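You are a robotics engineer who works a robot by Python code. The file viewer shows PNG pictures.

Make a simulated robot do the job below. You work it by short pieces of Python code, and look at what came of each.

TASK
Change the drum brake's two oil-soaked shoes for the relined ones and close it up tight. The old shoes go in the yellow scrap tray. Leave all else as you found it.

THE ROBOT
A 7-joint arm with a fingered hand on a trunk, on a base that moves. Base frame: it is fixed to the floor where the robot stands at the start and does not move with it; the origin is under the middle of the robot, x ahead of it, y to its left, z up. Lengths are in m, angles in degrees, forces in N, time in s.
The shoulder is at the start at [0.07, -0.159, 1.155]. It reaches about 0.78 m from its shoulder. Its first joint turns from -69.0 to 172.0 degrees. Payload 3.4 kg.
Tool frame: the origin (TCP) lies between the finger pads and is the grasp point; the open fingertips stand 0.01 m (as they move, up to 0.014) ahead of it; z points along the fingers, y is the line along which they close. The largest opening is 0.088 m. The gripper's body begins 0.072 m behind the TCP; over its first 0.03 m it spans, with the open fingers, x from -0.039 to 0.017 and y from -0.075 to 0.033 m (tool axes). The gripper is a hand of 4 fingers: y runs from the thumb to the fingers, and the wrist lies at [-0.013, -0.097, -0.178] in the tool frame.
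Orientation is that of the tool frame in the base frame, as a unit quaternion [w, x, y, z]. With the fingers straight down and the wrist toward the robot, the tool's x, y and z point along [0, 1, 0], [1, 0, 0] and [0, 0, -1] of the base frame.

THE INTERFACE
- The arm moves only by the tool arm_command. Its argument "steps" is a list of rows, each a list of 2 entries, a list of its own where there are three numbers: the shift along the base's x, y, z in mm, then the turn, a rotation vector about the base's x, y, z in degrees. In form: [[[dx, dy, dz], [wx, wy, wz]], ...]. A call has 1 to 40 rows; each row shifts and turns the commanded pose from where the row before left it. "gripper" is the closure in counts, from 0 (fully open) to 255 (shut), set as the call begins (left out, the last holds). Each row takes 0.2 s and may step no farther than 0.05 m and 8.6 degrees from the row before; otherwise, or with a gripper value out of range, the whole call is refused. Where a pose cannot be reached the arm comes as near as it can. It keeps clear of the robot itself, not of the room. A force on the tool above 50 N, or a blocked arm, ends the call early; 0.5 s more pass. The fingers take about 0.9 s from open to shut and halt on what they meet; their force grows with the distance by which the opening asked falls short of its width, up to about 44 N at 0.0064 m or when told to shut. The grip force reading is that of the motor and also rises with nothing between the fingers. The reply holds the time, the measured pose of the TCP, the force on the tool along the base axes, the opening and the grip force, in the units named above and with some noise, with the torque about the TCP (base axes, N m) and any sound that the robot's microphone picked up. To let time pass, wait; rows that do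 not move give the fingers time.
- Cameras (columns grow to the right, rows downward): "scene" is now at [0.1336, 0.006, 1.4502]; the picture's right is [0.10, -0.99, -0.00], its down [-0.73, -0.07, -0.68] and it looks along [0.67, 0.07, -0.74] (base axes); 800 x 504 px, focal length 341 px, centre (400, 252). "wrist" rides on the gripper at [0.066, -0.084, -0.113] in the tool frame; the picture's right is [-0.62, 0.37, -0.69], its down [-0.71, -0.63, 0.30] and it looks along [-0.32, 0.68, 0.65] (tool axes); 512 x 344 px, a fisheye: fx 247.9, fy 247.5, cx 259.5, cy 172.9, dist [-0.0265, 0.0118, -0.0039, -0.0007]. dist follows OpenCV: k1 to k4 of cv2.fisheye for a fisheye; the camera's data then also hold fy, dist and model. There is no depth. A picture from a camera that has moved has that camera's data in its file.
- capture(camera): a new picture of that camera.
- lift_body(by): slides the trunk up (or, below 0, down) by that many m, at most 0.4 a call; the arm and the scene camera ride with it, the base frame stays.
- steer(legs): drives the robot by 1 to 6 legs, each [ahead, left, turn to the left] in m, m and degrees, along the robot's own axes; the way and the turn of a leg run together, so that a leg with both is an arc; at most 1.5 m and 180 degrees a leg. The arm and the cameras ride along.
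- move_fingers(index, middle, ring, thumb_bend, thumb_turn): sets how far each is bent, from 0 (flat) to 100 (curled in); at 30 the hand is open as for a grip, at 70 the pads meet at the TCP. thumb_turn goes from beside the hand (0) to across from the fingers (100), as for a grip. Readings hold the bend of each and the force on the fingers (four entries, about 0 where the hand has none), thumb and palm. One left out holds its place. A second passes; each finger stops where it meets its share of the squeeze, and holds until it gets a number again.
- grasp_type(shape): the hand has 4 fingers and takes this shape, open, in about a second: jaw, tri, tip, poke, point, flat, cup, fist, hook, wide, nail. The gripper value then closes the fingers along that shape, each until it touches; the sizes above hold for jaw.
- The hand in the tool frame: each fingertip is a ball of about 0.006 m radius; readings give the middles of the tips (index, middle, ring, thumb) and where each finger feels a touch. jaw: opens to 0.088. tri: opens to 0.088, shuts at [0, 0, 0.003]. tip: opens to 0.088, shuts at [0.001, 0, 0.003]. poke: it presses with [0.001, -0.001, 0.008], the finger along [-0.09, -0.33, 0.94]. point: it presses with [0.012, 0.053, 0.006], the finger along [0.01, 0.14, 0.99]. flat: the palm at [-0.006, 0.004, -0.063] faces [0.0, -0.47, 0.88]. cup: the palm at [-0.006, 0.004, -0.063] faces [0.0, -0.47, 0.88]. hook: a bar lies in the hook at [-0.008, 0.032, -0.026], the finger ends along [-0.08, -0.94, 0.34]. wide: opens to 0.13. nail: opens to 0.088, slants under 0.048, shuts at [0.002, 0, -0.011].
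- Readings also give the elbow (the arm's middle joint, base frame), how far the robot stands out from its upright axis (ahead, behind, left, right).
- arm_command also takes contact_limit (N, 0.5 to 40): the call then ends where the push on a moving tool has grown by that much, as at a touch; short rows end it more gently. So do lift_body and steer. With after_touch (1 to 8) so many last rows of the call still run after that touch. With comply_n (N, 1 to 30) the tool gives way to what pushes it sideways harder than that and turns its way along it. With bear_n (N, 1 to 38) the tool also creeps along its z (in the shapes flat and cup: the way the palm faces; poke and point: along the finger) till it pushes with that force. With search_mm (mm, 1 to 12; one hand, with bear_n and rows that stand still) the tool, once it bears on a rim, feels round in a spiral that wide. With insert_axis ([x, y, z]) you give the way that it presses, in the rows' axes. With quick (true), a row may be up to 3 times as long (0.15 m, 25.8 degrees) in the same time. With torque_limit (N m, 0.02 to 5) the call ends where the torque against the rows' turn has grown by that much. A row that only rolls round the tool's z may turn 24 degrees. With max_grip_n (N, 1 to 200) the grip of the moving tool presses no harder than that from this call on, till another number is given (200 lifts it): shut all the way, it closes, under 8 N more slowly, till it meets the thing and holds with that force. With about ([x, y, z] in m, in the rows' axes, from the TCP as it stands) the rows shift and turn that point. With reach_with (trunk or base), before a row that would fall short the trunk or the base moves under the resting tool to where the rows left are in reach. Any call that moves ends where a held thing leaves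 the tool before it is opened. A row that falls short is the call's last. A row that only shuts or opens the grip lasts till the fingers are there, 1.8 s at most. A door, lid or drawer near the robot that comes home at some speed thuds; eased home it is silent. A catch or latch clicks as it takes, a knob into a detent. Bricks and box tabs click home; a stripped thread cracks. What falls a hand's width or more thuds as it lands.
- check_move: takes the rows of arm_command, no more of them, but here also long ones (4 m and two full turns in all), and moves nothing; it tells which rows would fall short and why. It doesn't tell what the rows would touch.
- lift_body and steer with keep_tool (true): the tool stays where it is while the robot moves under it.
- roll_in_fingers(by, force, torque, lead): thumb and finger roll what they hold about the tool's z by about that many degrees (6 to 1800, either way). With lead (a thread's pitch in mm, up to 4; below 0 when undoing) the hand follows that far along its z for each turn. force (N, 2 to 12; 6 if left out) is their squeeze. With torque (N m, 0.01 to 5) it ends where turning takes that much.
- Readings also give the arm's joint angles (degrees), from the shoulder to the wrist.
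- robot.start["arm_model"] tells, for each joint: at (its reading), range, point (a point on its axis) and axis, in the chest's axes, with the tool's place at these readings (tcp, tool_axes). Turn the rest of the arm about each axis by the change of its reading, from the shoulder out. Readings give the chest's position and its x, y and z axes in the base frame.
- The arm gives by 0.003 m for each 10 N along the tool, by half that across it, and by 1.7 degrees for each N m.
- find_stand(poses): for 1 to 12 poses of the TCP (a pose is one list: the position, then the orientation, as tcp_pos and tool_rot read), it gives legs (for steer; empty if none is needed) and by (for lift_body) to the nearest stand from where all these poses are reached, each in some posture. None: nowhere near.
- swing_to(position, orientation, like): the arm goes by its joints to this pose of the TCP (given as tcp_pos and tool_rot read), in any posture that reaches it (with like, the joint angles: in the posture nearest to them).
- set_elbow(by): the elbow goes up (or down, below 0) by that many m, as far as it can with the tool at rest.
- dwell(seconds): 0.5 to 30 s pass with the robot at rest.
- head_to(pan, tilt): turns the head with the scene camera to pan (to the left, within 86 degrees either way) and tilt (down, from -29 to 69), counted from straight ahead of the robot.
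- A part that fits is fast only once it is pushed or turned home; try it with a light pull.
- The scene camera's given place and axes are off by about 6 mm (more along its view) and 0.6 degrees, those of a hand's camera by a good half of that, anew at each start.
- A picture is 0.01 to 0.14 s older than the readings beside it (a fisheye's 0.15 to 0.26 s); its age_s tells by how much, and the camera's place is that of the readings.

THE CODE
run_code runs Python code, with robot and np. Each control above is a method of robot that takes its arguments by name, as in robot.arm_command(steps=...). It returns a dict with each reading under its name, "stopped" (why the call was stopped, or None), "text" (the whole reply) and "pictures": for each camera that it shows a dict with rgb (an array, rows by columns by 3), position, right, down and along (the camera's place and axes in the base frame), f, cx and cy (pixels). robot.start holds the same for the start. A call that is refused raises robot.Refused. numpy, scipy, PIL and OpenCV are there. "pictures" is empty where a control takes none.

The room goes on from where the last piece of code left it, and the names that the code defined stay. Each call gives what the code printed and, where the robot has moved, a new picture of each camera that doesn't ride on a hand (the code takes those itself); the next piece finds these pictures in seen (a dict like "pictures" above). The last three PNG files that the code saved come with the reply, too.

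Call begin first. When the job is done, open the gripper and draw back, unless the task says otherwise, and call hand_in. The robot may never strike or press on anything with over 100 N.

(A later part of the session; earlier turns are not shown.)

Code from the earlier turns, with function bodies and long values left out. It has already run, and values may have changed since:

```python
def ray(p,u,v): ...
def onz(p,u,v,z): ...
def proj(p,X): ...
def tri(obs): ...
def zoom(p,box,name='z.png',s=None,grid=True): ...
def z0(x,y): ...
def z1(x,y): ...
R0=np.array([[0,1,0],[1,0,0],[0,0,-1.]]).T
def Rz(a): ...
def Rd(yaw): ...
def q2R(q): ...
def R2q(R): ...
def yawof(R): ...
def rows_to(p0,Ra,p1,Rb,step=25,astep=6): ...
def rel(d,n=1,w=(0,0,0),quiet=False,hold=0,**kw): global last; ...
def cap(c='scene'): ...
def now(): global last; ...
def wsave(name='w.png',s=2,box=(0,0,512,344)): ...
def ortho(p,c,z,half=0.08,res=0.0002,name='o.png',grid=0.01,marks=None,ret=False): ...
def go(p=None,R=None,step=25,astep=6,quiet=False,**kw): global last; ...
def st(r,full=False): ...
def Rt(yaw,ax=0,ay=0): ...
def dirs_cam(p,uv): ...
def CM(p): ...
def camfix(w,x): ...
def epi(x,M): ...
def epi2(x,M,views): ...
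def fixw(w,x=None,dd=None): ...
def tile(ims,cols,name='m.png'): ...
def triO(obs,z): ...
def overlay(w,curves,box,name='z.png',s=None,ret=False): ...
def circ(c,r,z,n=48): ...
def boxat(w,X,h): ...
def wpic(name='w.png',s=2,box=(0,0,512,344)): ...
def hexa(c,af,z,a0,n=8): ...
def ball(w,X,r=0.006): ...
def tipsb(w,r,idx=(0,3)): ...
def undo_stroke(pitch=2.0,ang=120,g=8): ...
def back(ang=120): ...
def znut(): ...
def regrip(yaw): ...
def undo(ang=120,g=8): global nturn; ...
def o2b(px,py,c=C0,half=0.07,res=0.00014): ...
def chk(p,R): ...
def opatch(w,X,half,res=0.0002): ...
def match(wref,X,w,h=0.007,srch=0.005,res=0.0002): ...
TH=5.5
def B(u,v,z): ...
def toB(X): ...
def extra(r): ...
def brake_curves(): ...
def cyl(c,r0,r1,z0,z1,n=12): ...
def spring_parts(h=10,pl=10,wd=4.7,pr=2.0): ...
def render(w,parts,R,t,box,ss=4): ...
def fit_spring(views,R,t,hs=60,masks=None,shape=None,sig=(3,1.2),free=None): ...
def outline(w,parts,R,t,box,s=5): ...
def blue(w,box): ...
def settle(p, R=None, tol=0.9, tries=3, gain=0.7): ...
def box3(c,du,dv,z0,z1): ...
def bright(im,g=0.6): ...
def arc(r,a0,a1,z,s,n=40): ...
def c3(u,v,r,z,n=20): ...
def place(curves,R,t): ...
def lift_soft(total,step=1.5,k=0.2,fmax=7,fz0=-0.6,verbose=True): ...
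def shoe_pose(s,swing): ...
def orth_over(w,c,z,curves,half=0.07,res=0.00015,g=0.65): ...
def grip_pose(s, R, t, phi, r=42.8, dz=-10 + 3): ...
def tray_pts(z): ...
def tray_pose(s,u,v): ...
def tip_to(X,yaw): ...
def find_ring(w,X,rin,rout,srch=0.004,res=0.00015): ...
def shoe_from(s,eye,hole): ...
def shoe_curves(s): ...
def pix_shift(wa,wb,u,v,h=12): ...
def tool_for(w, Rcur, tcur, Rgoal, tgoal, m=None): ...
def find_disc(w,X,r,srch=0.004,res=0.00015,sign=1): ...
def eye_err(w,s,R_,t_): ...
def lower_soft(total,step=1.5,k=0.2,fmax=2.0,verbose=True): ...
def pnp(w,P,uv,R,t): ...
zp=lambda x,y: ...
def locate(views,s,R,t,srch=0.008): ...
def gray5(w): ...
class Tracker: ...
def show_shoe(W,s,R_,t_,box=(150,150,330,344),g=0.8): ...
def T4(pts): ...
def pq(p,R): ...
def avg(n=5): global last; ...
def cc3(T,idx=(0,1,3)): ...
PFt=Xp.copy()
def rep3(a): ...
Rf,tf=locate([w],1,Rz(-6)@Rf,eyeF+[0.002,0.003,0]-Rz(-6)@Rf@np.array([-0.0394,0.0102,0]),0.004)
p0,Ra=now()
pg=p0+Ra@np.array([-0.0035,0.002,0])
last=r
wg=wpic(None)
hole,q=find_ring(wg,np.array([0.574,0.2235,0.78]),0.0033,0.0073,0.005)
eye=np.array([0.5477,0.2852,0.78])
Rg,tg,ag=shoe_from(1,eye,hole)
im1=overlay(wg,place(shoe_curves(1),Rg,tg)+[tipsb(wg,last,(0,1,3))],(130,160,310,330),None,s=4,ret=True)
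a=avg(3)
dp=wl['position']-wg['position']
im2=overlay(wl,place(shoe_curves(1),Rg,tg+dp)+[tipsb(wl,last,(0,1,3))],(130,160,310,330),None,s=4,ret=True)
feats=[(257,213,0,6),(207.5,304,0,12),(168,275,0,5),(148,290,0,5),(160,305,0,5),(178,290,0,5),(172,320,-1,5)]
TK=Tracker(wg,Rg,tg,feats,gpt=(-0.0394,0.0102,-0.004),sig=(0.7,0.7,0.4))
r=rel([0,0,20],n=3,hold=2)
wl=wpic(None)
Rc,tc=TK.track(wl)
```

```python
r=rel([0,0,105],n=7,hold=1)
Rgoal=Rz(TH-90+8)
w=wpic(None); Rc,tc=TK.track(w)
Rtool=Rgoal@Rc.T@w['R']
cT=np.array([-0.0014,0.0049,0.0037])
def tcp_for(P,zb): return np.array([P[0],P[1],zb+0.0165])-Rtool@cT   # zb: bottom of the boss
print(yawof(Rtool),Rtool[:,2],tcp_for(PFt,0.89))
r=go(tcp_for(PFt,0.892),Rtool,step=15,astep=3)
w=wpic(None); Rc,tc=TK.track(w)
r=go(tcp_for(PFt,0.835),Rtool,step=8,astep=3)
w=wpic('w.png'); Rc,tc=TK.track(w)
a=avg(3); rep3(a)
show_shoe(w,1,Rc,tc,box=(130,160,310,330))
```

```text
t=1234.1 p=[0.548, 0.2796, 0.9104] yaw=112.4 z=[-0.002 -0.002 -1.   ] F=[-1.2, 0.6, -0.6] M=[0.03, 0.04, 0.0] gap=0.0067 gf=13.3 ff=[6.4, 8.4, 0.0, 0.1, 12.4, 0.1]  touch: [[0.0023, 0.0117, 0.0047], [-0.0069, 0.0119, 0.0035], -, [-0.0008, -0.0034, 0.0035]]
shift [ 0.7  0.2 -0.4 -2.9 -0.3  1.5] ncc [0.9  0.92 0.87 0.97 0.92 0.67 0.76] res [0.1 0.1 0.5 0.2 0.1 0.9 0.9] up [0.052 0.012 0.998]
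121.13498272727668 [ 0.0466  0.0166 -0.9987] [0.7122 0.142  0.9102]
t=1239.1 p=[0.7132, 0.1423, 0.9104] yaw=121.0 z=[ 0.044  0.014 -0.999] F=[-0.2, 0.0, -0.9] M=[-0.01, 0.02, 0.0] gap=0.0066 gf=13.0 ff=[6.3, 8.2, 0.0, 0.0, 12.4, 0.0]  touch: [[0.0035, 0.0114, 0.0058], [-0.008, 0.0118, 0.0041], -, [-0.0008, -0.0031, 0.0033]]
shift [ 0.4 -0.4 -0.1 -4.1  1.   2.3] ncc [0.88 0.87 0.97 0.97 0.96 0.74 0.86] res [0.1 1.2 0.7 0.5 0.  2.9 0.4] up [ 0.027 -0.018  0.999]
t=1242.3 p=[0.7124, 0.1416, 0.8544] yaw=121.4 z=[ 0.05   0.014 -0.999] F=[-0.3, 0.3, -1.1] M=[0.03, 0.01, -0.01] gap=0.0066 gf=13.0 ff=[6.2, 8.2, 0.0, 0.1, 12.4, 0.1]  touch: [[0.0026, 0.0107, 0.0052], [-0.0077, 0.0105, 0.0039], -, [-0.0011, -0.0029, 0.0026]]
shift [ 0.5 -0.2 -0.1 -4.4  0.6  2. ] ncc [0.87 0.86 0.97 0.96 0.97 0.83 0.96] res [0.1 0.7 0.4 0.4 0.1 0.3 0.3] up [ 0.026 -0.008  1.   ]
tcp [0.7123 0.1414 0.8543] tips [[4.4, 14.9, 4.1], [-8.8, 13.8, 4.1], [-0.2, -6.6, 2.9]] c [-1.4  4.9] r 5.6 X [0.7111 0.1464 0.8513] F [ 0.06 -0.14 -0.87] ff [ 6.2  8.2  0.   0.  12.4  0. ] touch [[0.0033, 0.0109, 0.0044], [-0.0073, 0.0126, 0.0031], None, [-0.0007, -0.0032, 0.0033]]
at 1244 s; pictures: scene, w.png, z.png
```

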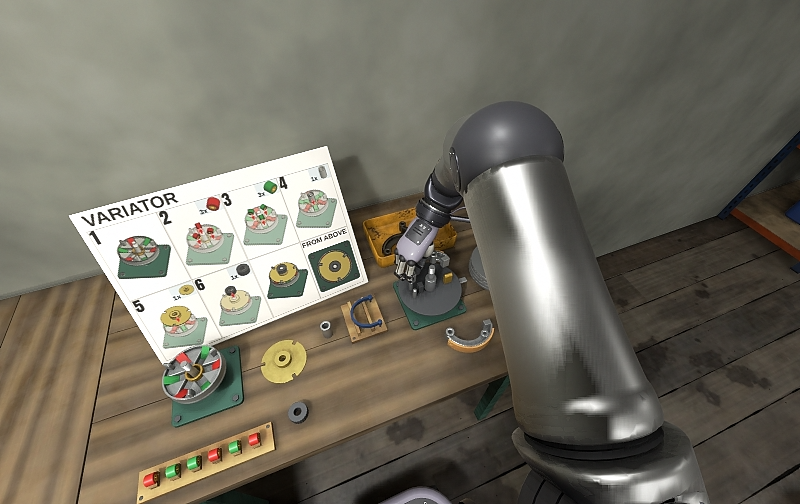

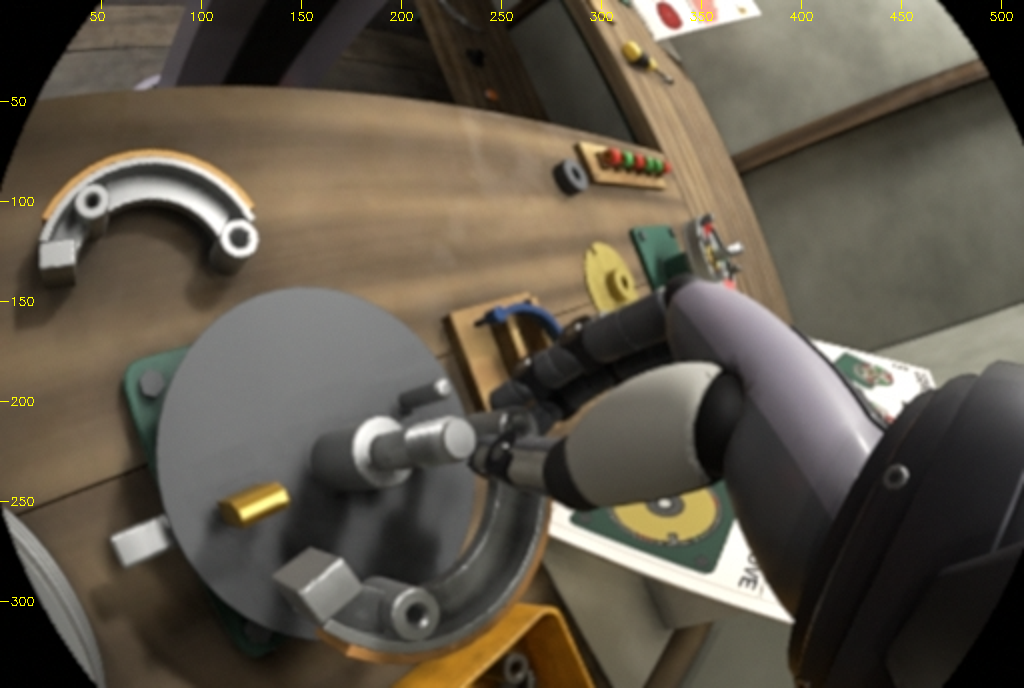

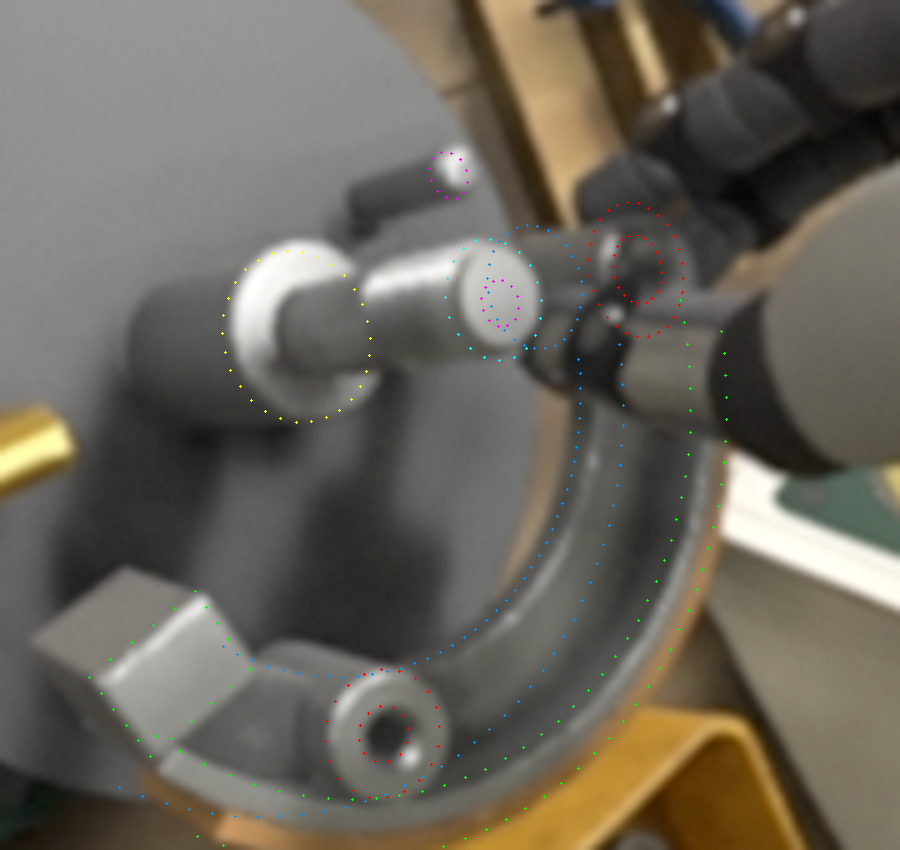

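```python
def low2(total,step=1.5,k=0.25,fmax=1.5,c=cT):
    done=0; f=np.array(robot.dwell(seconds=0.5)['mean force'])
    for it in range(40):
        lat=np.clip(f[:2]*k*(np.hypot(*f[:2])>0.6),-0.6,0.6)
        dz=-min(step,total-done) if np.hypot(*f[:2])<1.5 or it%3==2 else 0
        r=rel([lat[0],lat[1],dz],hold=4,quiet=True); f=np.array(r['mean force']); done-=dz
        X=np.array(r['tcp_pos'])+q2R(r['tool_rot'])@c
        print(round(done,1),(X*1000).round(1),f,r['finger forces'][:2],r['finger forces'][4],r['stopped'] or '',' '.join(l for l in r['text'].split('\n') if 'sound' in l or 'heard' in l))
        if r['stopped'] or f[2]>fmax or done>=total-1e-6: break
    return r
r=rel([0.2,0.5,-4],n=2,hold=2)
r=low2(14)
w=wpic(None); Rc,tc=TK.track(w)
show_shoe(w,1,Rc,tc,box=(130,160,310,330))
```

```text
t=1245.2 p=[0.7121, 0.1413, 0.8505] yaw=121.3 z=[ 0.052  0.015 -0.999] F=[0.25, -0.02, -0.99] M=[0.02, 0.05, 0.0] gap=0.0066 gf=13.1 ff=[6.2, 8.2, 0.0, 0.0, 12.4, 0.0]  touch: [[0.0031, 0.0105, 0.0048], [-0.0087, 0.0116, 0.004], -, [-0.0007, -0.0031, 0.0029]]
1.5 [712.7 145.9 845.4] [ 0.2   0.04 -1.01] [6.2, 8.3] 12.4  
3.0 [711.5 146.  844.8] [ 0.21 -0.02 -0.79] [6.3, 8.2] 12.4  
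4.5 [712.2 147.2 842.5] [-0.1   0.01 -0.62] [6.3, 8.2] 12.4  
6.0 [711.4 146.7 841.9] [ 0.1  -0.25 -0.85] [6.2, 8.1] 12.4  
7.5 [710.7 146.7 840.2] [ 0.16 -0.02 -0.73] [6.3, 8.4] 12.4  
9.0 [711.1 147.8 837.9] [ 0.03  0.34 -0.61] [6.2, 8.2] 12.6  
10.5 [711.1 147.6 837.1] [-0.01  0.39 -0.35] [6.2, 8.2] 12.2  
12.0 [710.1 146.5 835.4] [ 0.18  0.04 -0.99] [6.0, 8.2] 12.4  
13.5 [710.5 145.1 833.8] [ 0.11  0.26 -0.74] [6.2, 8.2] 12.2  
14.0 [710.5 145.1 833.8] [-0.43  1.18 -0.56] [6.4, 8.4] 12.1  
shift [ 0.5  0.4 -0.  -4.6  1.1  1.4] ncc [0.51 0.85 0.96 0.97 0.97 0.74 0.96] res [3.6 0.6 0.2 0.3 0.2 0.8 0.2] up [ 0.031 -0.018  0.999]
at 1257 s; pictures: scene, z.png
```

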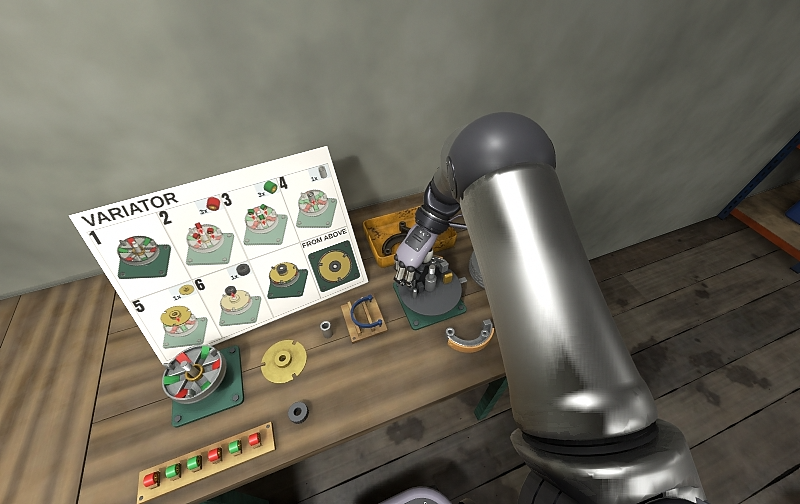

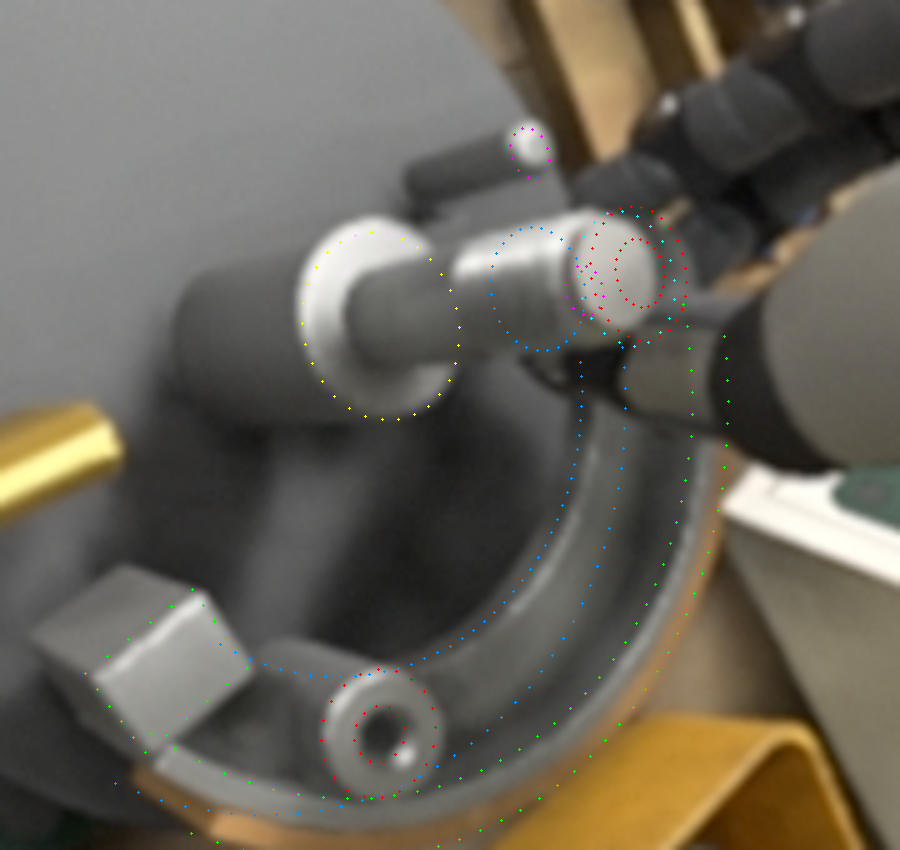

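```python
r=low2(19,step=1.5,fmax=2.0)
w=wpic(None); Rc,tc=TK.track(w)
show_shoe(w,1,Rc,tc,box=(130,160,310,330))
```

```text
1.5 [710.5 147.6 831.3] [ 0.36 -0.01 -0.9 ] [5.7, 7.8] 12.4  
3.0 [710.1 146.6 829.1] [ 0.28  0.38 -0.63] [5.9, 7.9] 12.4  
4.5 [710.8 148.3 828.4] [-0.2   0.03 -1.08] [6.0, 7.8] 12.3  
6.0 [710.8 146.4 827.6] [ 0.14  0.16 -0.39] [6.3, 8.0] 12.2  
7.5 [711.1 147.4 826.3] [ 0.01  0.29 -0.68] [6.1, 7.9] 12.3  
9.0 [711.6 147.  824.8] [-0.56  0.58 -0.71] [6.2, 8.2] 12.2  
10.5 [711.2 148.  823.7] [-0.57  0.08 -0.92] [6.1, 7.9] 12.3  
12.0 [710.7 147.3 821.4] [-0.86  0.11 -0.79] [5.8, 7.8] 12.3  
13.5 [709.1 146.6 820.5] [-0.42  0.65 -0.39] [5.7, 8.1] 11.9  
15.0 [711.6 147.5 818.1] [-0.45 -0.12 -0.46] [5.5, 7.7] 12.3  
16.5 [709.8 148.8 817.2] [-0.5  -0.05  1.37] [5.5, 7.7] 12.4  
18.0 [709.7 148.7 816.8] [-0.03 -0.13  3.4 ] [5.6, 8.1] 12.5  
shift [ 0.5  0.6  0.1 -3.5 -1.4  0.5] ncc [0.52 0.88 0.99 0.99 0.97 0.87 0.98] res [0.9 0.6 0.3 0.3 0.1 0.8 0.3] up [-0.     0.019  1.   ]
at 1272 s; pictures: scene, z.png
```

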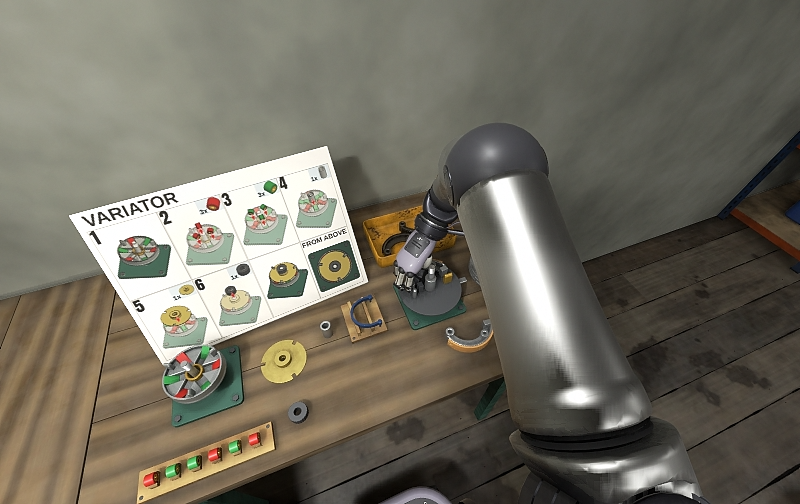

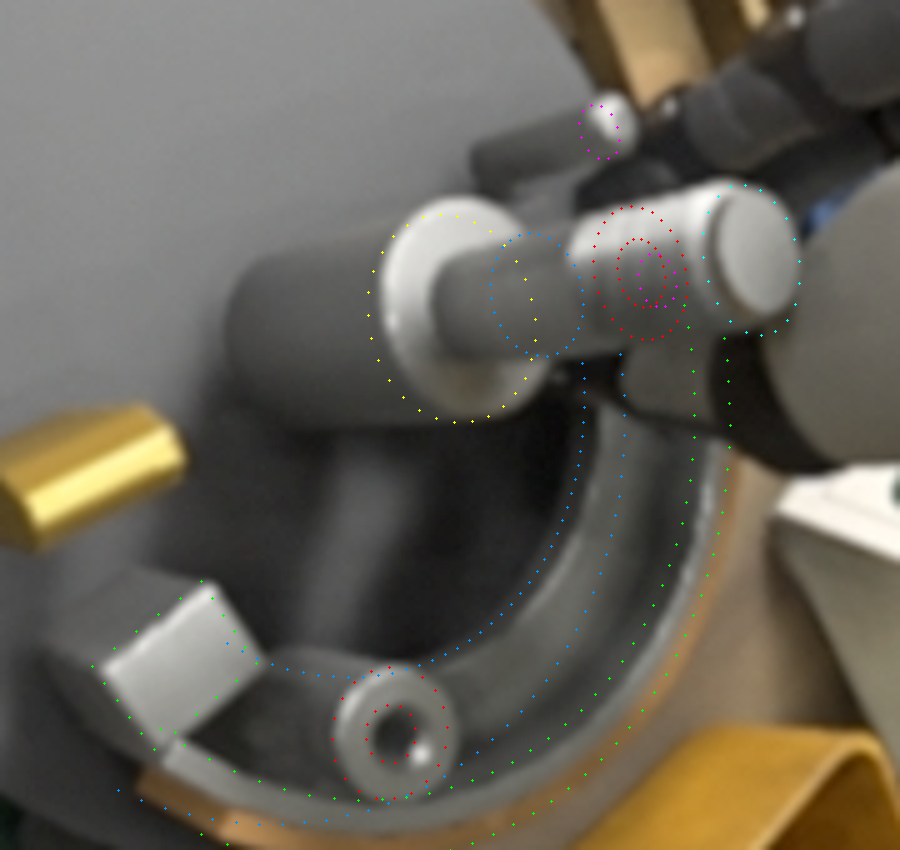

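```python
r=rel([0,0,1],hold=2)
r=robot.move_fingers(thumb_bend=63); last=r; st(r); print(r['fingertips'])
r=robot.move_fingers(index=56,middle=56); last=r; st(r); print(r['fingertips'])
r=rel([0,0,14],n=5,hold=1)
r=rel([0,0,70],n=5,hold=1)
r=go(np.array([0.69,0.15,0.905]),Rd(85))
w=wpic('w.png')
Rq,tq=shoe_pose(1,8)
Rq,tq=locate([w],1,Rq,tq,0.005)
show_shoe(w,1,Rq,tq,box=(90,170,280,344))
```

```text
t=1272.2 p=[0.7109, 0.1438, 0.8206] yaw=121.2 z=[ 0.053  0.019 -0.998] F=[-0.15, -0.63, 2.8] M=[0.0, -0.01, 0.02] gap=0.0065 gf=13.0 ff=[5.4, 7.6, 0.0, 0.0, 12.9, 0.0]  touch: [[0.0023, 0.0106, 0.0038], [-0.0081, 0.0109, 0.0037], -, [-0.0013, -0.0028, 0.0036]]
t=1273.3 p=[0.7115, 0.1426, 0.8213] yaw=121.3 z=[ 0.053  0.019 -0.998] F=[-0.61, 0.53, 0.61] M=[0.02, 0.05, 0.01] gap=0.015 gf=0.4 ff=[0.6, 0.6, 0.0, 0.0, 0.0, 0.0]  touch: [[0.0017, 0.01, 0.0052], [-0.0085, 0.0102, 0.0042], -, -]
[[0.0043, 0.0149, 0.0046], [-0.0091, 0.0153, 0.004], [-0.0219, -0.0063, -0.0471], [-0.0004, -0.0156, 0.0029]]
t=1274.2 p=[0.7117, 0.1422, 0.8212] yaw=121.3 z=[ 0.053  0.019 -0.998] F=[-0.35, 0.58, 0.03] M=[0.02, -0.04, 0.03] gap=0.0212 gf=0.1 ff=[0.0, 0.0, 0.0, 0.0, 0.0, 0.0]  
[[0.0052, 0.0227, 0.004], [-0.0091, 0.0213, 0.0036], [-0.0219, -0.0063, -0.0471], [-0.0017, -0.0144, 0.002]]
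t=1275.7 p=[0.7103, 0.1415, 0.835] yaw=121.3 z=[ 0.053  0.019 -0.998] F=[0.0, 0.1, -0.3] M=[0.0, -0.01, -0.02] gap=0.0211 gf=0.1 ff=[0.0, 0.0, 0.1, 0.0, 0.1, 0.1]  
t=1277.2 p=[0.7124, 0.1421, 0.9037] yaw=121.3 z=[ 0.053  0.019 -0.998] F=[0.2, -0.1, 0.2] M=[-0.02, 0.01, -0.02] gap=0.0211 gf=0.0 ff=[0.0, 0.0, 0.2, 0.1, 0.0, 0.1]  
t=1279.5 p=[0.6892, 0.1484, 0.9052] yaw=85.1 z=[-0.002  0.002 -1.   ] F=[0.1, 0.8, -0.3] M=[0.0, -0.05, 0.01] gap=0.0211 gf=0.1 ff=[0.1, 0.1, 0.0, 0.0, 0.0, 0.0]  
[(array([710.8, 147.1]), 0.4), (array([744.3,  89.9]), 0.65)]
[0.709  0.1071 0.823 ] 12.486245258833264 0.06629214288917594
at 1280 s; pictures: scene, w.png, z.png
```

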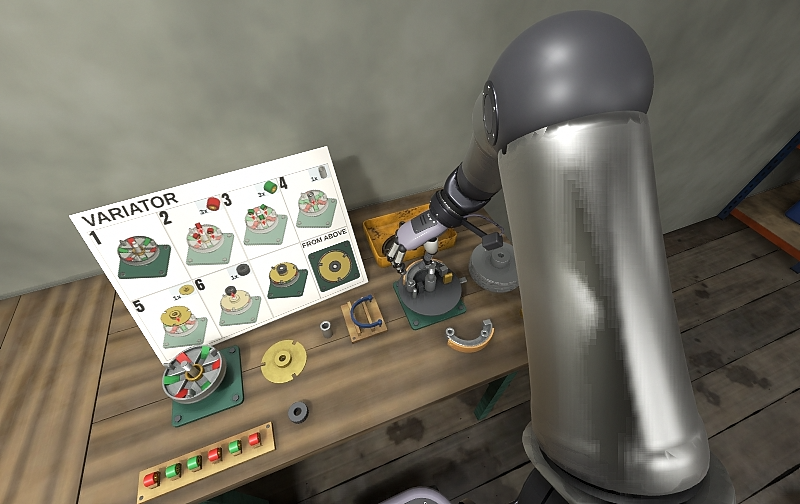

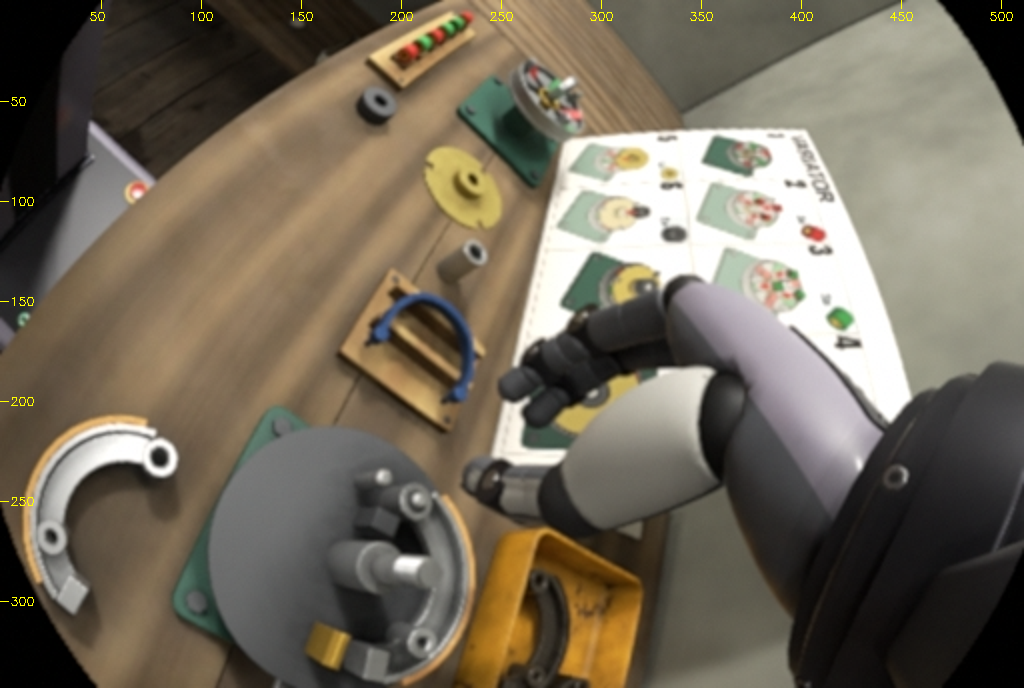

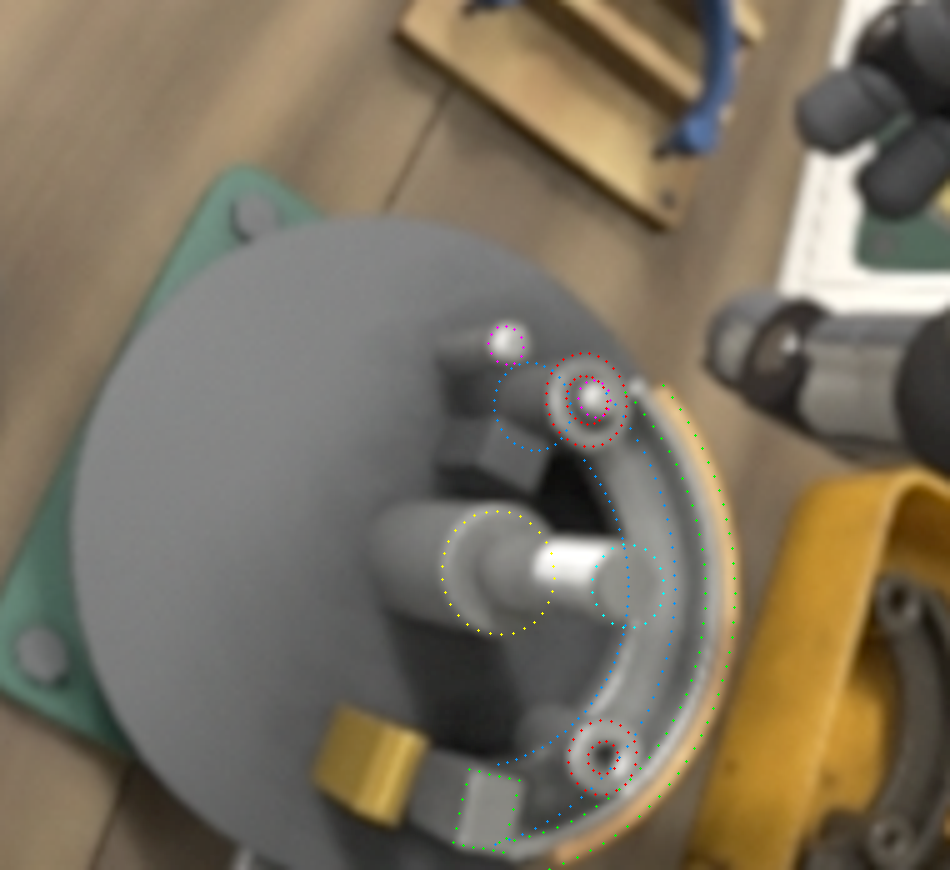

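```python
r=robot.grasp_type(shape='tri'); r=rel([0,0,0],hold=3,gripper=190)
Rn,tn,_=shoe_from(-1,np.array([0.607,0.0986,0.78]),np.array([0.586,0.0345,0.78]))
r=go(np.array([0.607,0.0986,0.905]),Rd(79))
r=go(np.array([0.607,0.0986,0.84]),Rd(79))
wb=wpic('w.png')
r=go(np.array([0.607,0.0986,0.812]),Rd(79))
wc=wpic(None)
Rn,tn=locate([wb,wc],-1,Rn,tn,0.005)
eyeN=Rn@np.array([-0.0394,-0.0102,0])+tn; print(eyeN)
overlay(wc,place(shoe_curves(-1),Rn,tn)+[tipsb(wc,r,(0,1,3))],(80,160,300,330),'z.png')
```

```text
t=1283.1 p=[0.6892, 0.1487, 0.9051] yaw=85.2 z=[-0.002  0.002 -1.   ] F=[-0.06, 0.05, -0.03] M=[0.0, 0.01, 0.03] gap=0.0205 gf=0.0 ff=[0.1, 0.0, 0.0, 0.0, 0.1, 0.1]  
t=1285.0 p=[0.6058, 0.1001, 0.9063] yaw=78.7 z=[ 0.002  0.002 -1.   ] F=[0.6, -0.1, 0.6] M=[-0.03, -0.01, -0.01] gap=0.0206 gf=0.1 ff=[0.0, 0.0, 0.0, 0.0, 0.0, 0.1]  
t=1286.6 p=[0.6068, 0.0987, 0.8401] yaw=78.7 z=[ 0.002  0.002 -1.   ] F=[0.2, 0.8, 0.4] M=[-0.02, 0.03, 0.02] gap=0.0206 gf=0.1 ff=[0.1, 0.1, 0.1, 0.0, 0.1, 0.0]  
t=1288.6 p=[0.6066, 0.0995, 0.8113] yaw=79.3 z=[-0.003 -0.006 -1.   ] F=[0.2, -0.5, 0.4] M=[0.01, -0.01, -0.05] gap=0.0206 gf=0.1 ff=[0.0, 0.0, 0.1, 0.0, 0.0, 0.0]  
[(array([607.1,  99.6]), 0.78), (array([607.1, 100.8]), 0.69), (array([585.7,  35.2]), 0.56), (array([585.8,  36.3]), 0.64)]
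[0.617  0.0608 0.78  ] -0.4774892560127171 0.06786565727229912
[0.6071 0.1002 0.78  ]
at 1289 s; pictures: scene, w.png, z.png
```

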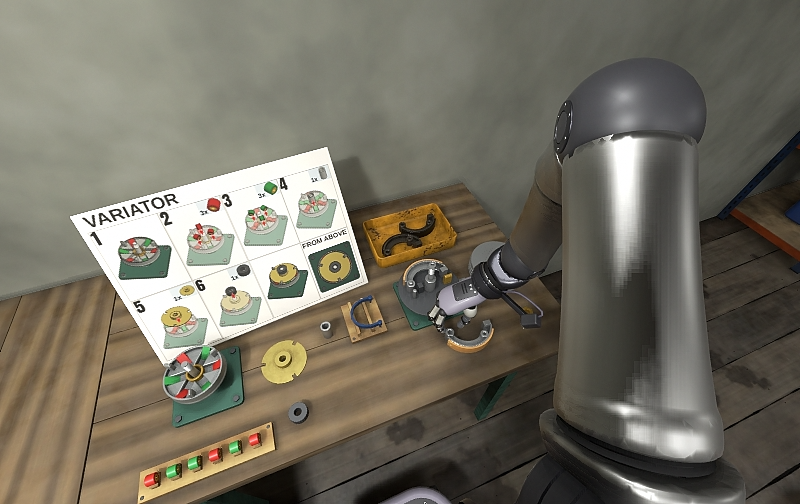

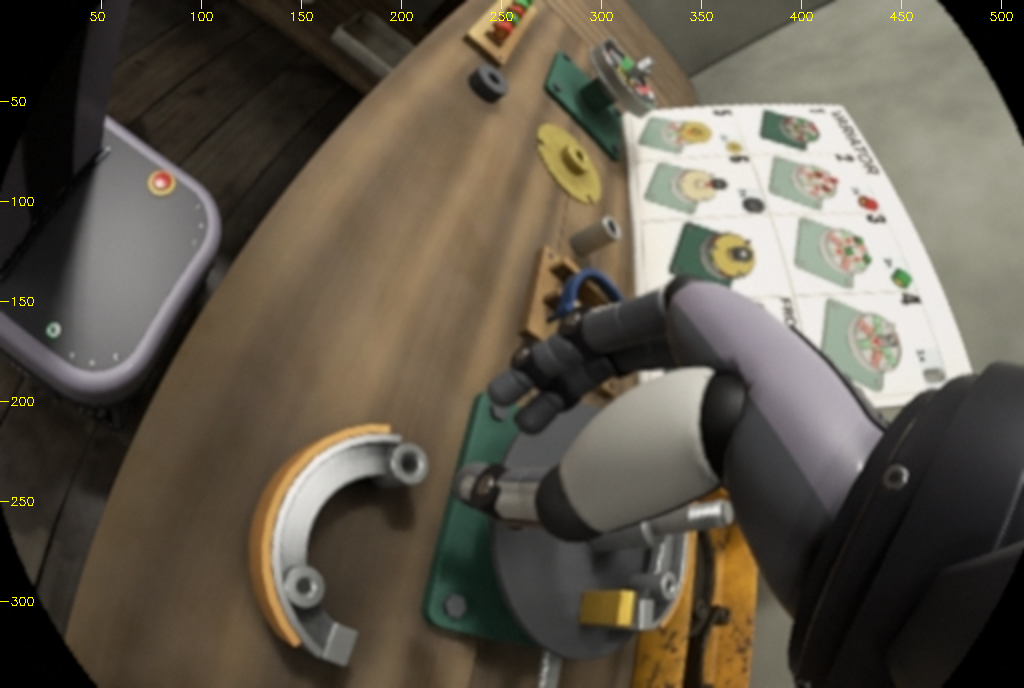

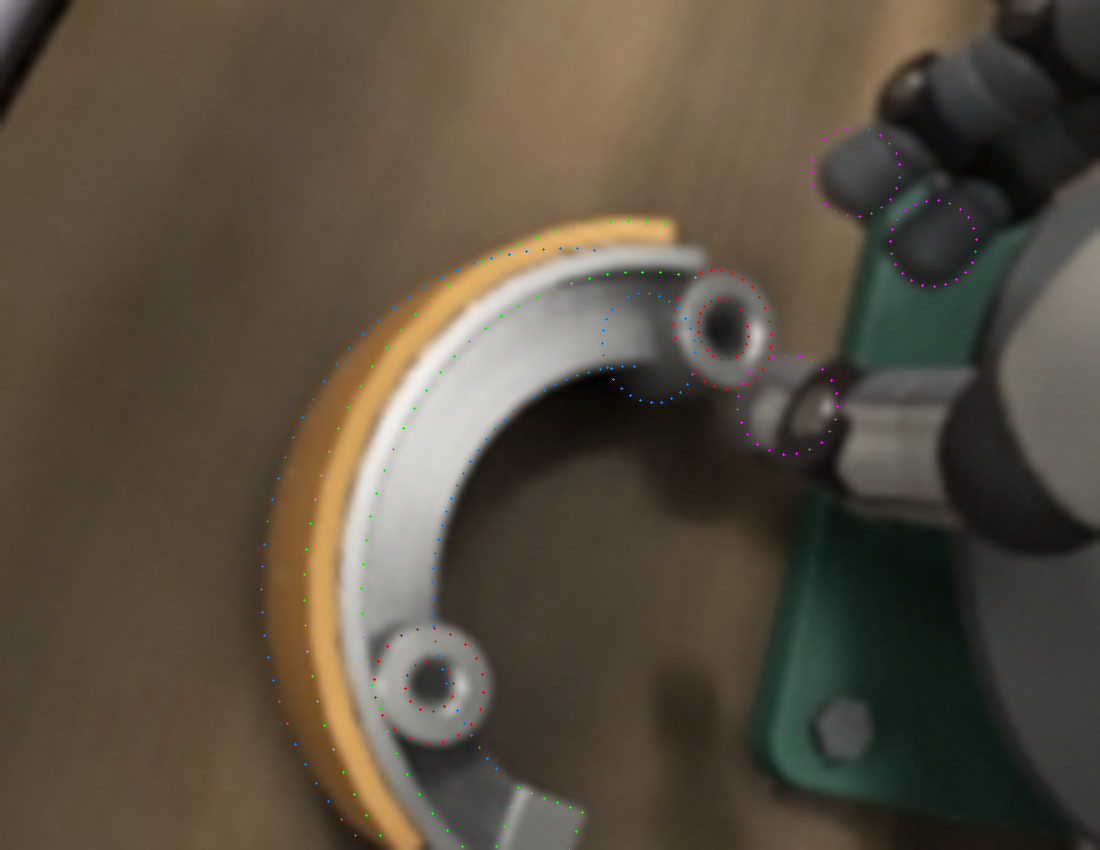

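```python
marks=[]
for th,in [(14,)]:
    Rg_=Rd(89.5-th)
    for q in [(4.4+1.4,10),(-8.8+1.4,8.9),(1.2,-11.5)]:
        X=eyeN+Rg_@np.array([q[0],q[1],0])/1000; marks.append((X[0],X[1],0.0046))
i1=ortho(wc,(0.603,0.096),0.780,half=0.03,res=0.0001,name=None,marks=marks,ret=True)
i2=ortho(wb,(0.603,0.096),0.780,half=0.03,res=0.0001,name=None,marks=marks,ret=True)
tile([i1,i2],2)
```

```text
at 1289 s; pictures: m.png
```

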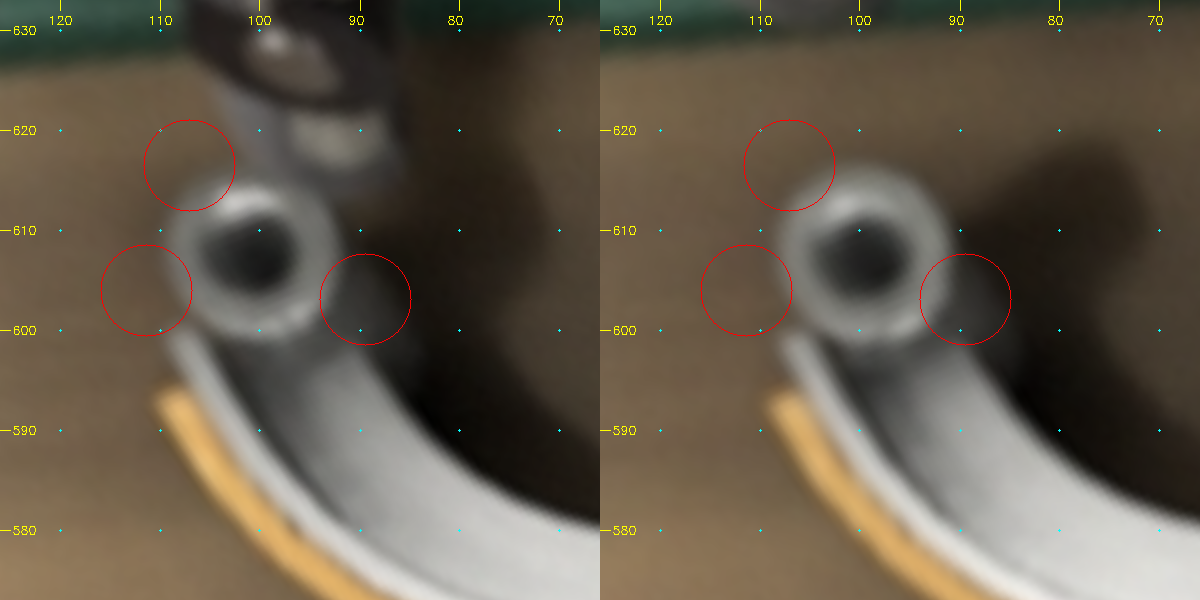

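```python
Rg_=Rd(75.5)
pg=np.array([0.6071,0.1000,0.7785])-Rg_@np.array([-0.0015,0.0005,0])
r=go(pg+[0,0,0.009],Rg_,step=8)
r=go(pg,Rg_,step=3,contact_limit=3)
wpre=settle(pg,tol=0.7)
Rn2,tn2=locate([wpre],-1,Rn,tn,0.003)
print(wpre['R'].T@(Rn2@np.array([-0.0394,-0.0102,0])+tn2-wpre['m'])*1000)
overlay(wpre,place(shoe_curves(-1),Rn,tn)+[tipsb(wpre,last,(0,1,3))],(110,160,310,340),'z.png')
```

```text
t=1290.7 p=[0.6069, 0.0988, 0.7875] yaw=75.4 z=[-0.001 -0.004 -1.   ] F=[-0.6, 0.7, -0.3] M=[0.0, 0.05, 0.0] gap=0.0206 gf=0.1 ff=[0.0, 0.0, 0.0, 0.1, 0.0, 0.1]  
t=1292.3 p=[0.6058, 0.0998, 0.7795] yaw=75.6 z=[-0.002 -0.004 -1.   ] F=[0.0, -0.1, -0.4] M=[-0.02, 0.0, 0.01] gap=0.0206 gf=0.2 ff=[0.0, 0.0, 0.0, 0.0, 0.1, 0.1]  
settled, err [-0.2  0.3  0.2] yaw 75.6
[(array([608. , 100.4]), 0.69), (array([586.7,  36. ]), 0.7)]
[0.6179 0.061  0.78  ] -0.5172784796722425 0.06781884086359577
[-2.5765  0.917  -1.295 ]
at 1295 s; pictures: scene, z.png
```

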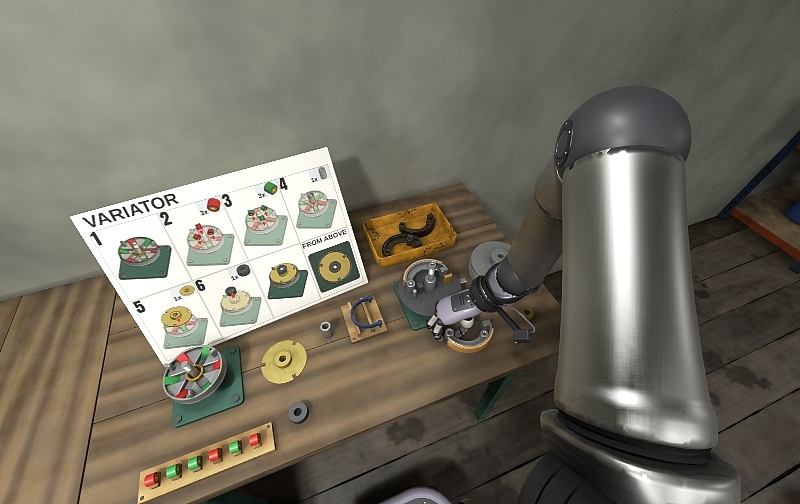

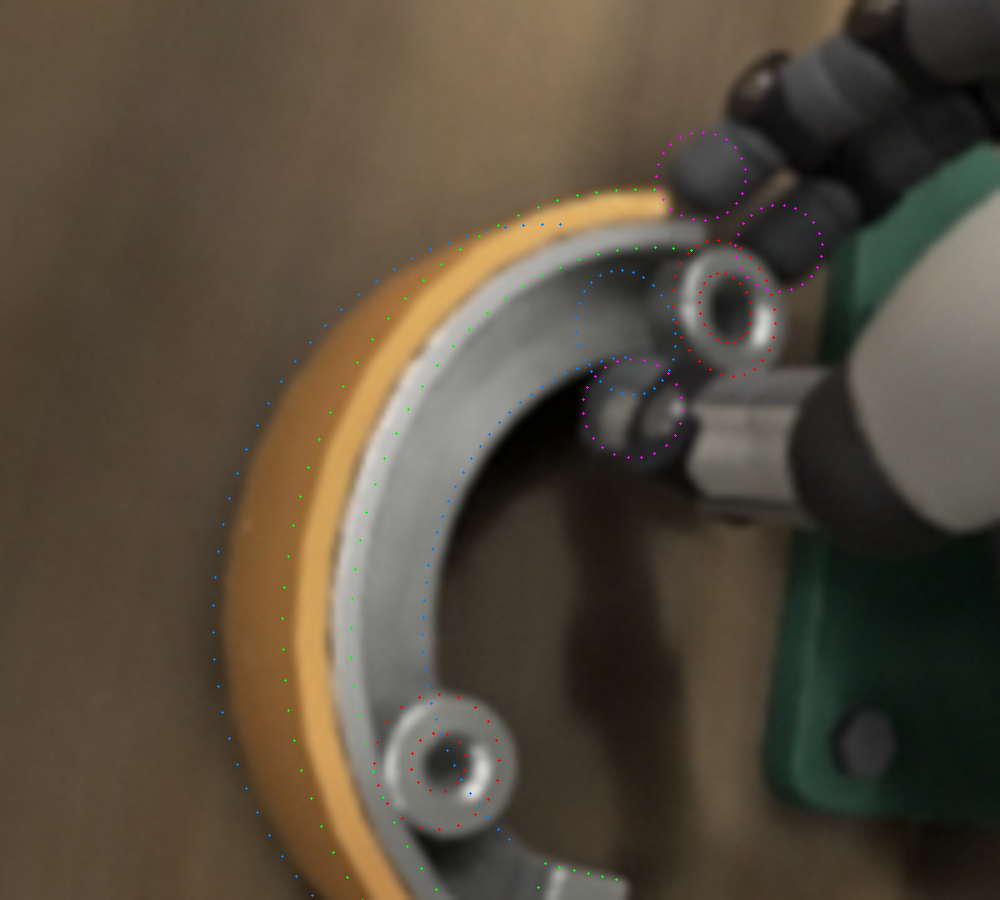

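```python
feats=[(256,222,0,9),(199.5,313,0,12),(243,201,-1,6),(221,335,0,5),(234,337,0,4),(178,325,0,7),(190,225,0,8)]
TK=Tracker(wpre,Rn2,tn2,feats,gpt=(-0.0394,-0.0102,-0.004),sig=(4,4,0.5))
r=robot.move_fingers(index=65,middle=65); last=r; a=avg(2); rep3(a); print(last['bend'])
r=robot.move_fingers(thumb_bend=72); last=r; a=avg(3); rep3(a); print(last['bend'],last['grasp_force'])
wg=wpic(None)
try:
    Rc,tc=TK.track(wg,passes=(3,2))
except Exception as e: print(e)
overlay(wg,place(shoe_curves(-1),Rn2,tn2)+[tipsb(wg,last,(0,1,3))],(110,160,310,340),'z.png')
```

```text
tcp [0.6047 0.1006 0.779 ] tips [[5.5, 11.0, 3.4], [-10.1, 12.0, 3.0], [0.5, -17.8, 2.6]] c [-3.2 -2.3] r 9.9 X [0.6072 0.0975 0.776 ] F [-0.12  0.06  0.14] ff [0.  0.  0.1 0.  0.2 0. ] touch None
[65.0, 64.0, 95.0, 61.0, 100.0]
tcp [0.6047 0.1006 0.7788] tips [[5.7, 17.0, 4.3], [-9.6, 15.7, 4.1], [1.4, -6.1, 2.3]] c [-1.1  6.3] r 6.7 X [0.6073 0.1064 0.7758] F [0.01 0.07 0.18] ff [ 7.   6.9  0.   0.  11.2  0. ] touch [[0.0035, 0.0144, 0.0039], [-0.0054, 0.0119, 0.0044], None, [0.0004, -0.0028, 0.0025]]
[59.0, 62.0, 95.0, 71.0, 100.0] 11.9
shift [-2.7 -2.4  0.   4.9 -1.6  1. ] ncc [0.48 0.06 0.66 0.31 0.85 0.93 0.59] res [3.6 2.7 5.  4.6 0.3 0.1 2. ] up [-0.086  0.028  0.996]
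at 1300 s; pictures: scene, z.png
```

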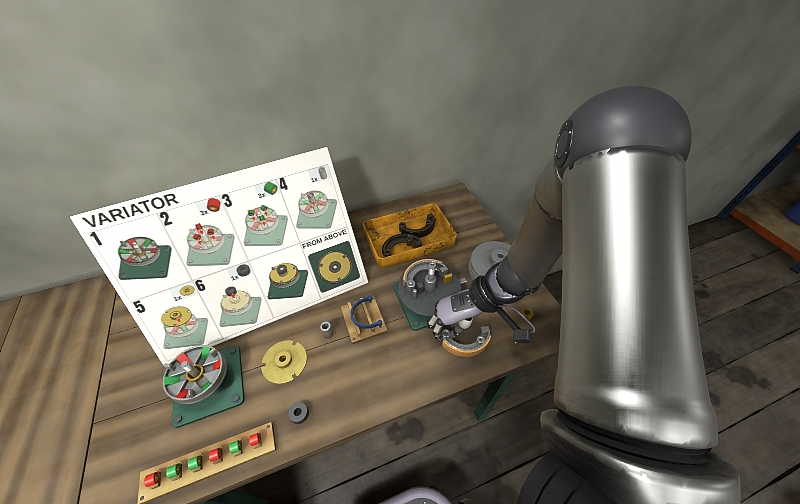

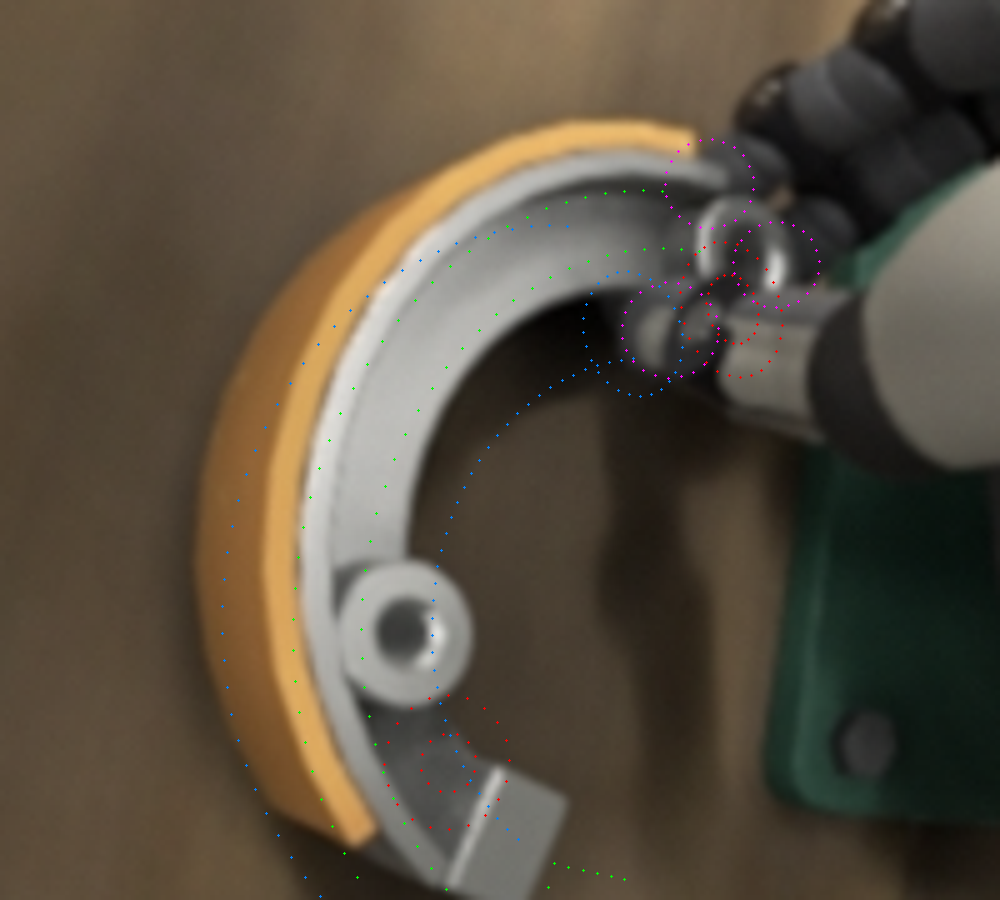

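```python
e=onz(wg,110+745/5,160+255/5,0.78); h=onz(wg,110+405/5,160+632/5,0.78); print(e,h,np.linalg.norm(e-h))
h2,q=find_ring(wg,h,0.0033,0.0073,0.003); print(h2,q)
Rg,tg,ag=shoe_from(-1,np.array([0.6073,0.1064,0.78]),h2); print(ag,np.linalg.norm(np.array([0.6073,0.1064,0.78])-h2))
overlay(wg,place(shoe_curves(-1),Rg,tg)+[tipsb(wg,last,(0,1,3))],(110,160,310,344),'z.png')
ortho(wg,(0.595,0.07),0.780,half=0.055,res=0.00013,name='o.png')
```

```text
[0.6083 0.1083 0.78  ] [0.5779 0.0474 0.78  ] 0.06799558064559641
[0.5775 0.0474 0.78  ] 0.6830810904502869
-8.990269596973391 0.06608524228052613
at 1300 s; pictures: z.png, o.png
```

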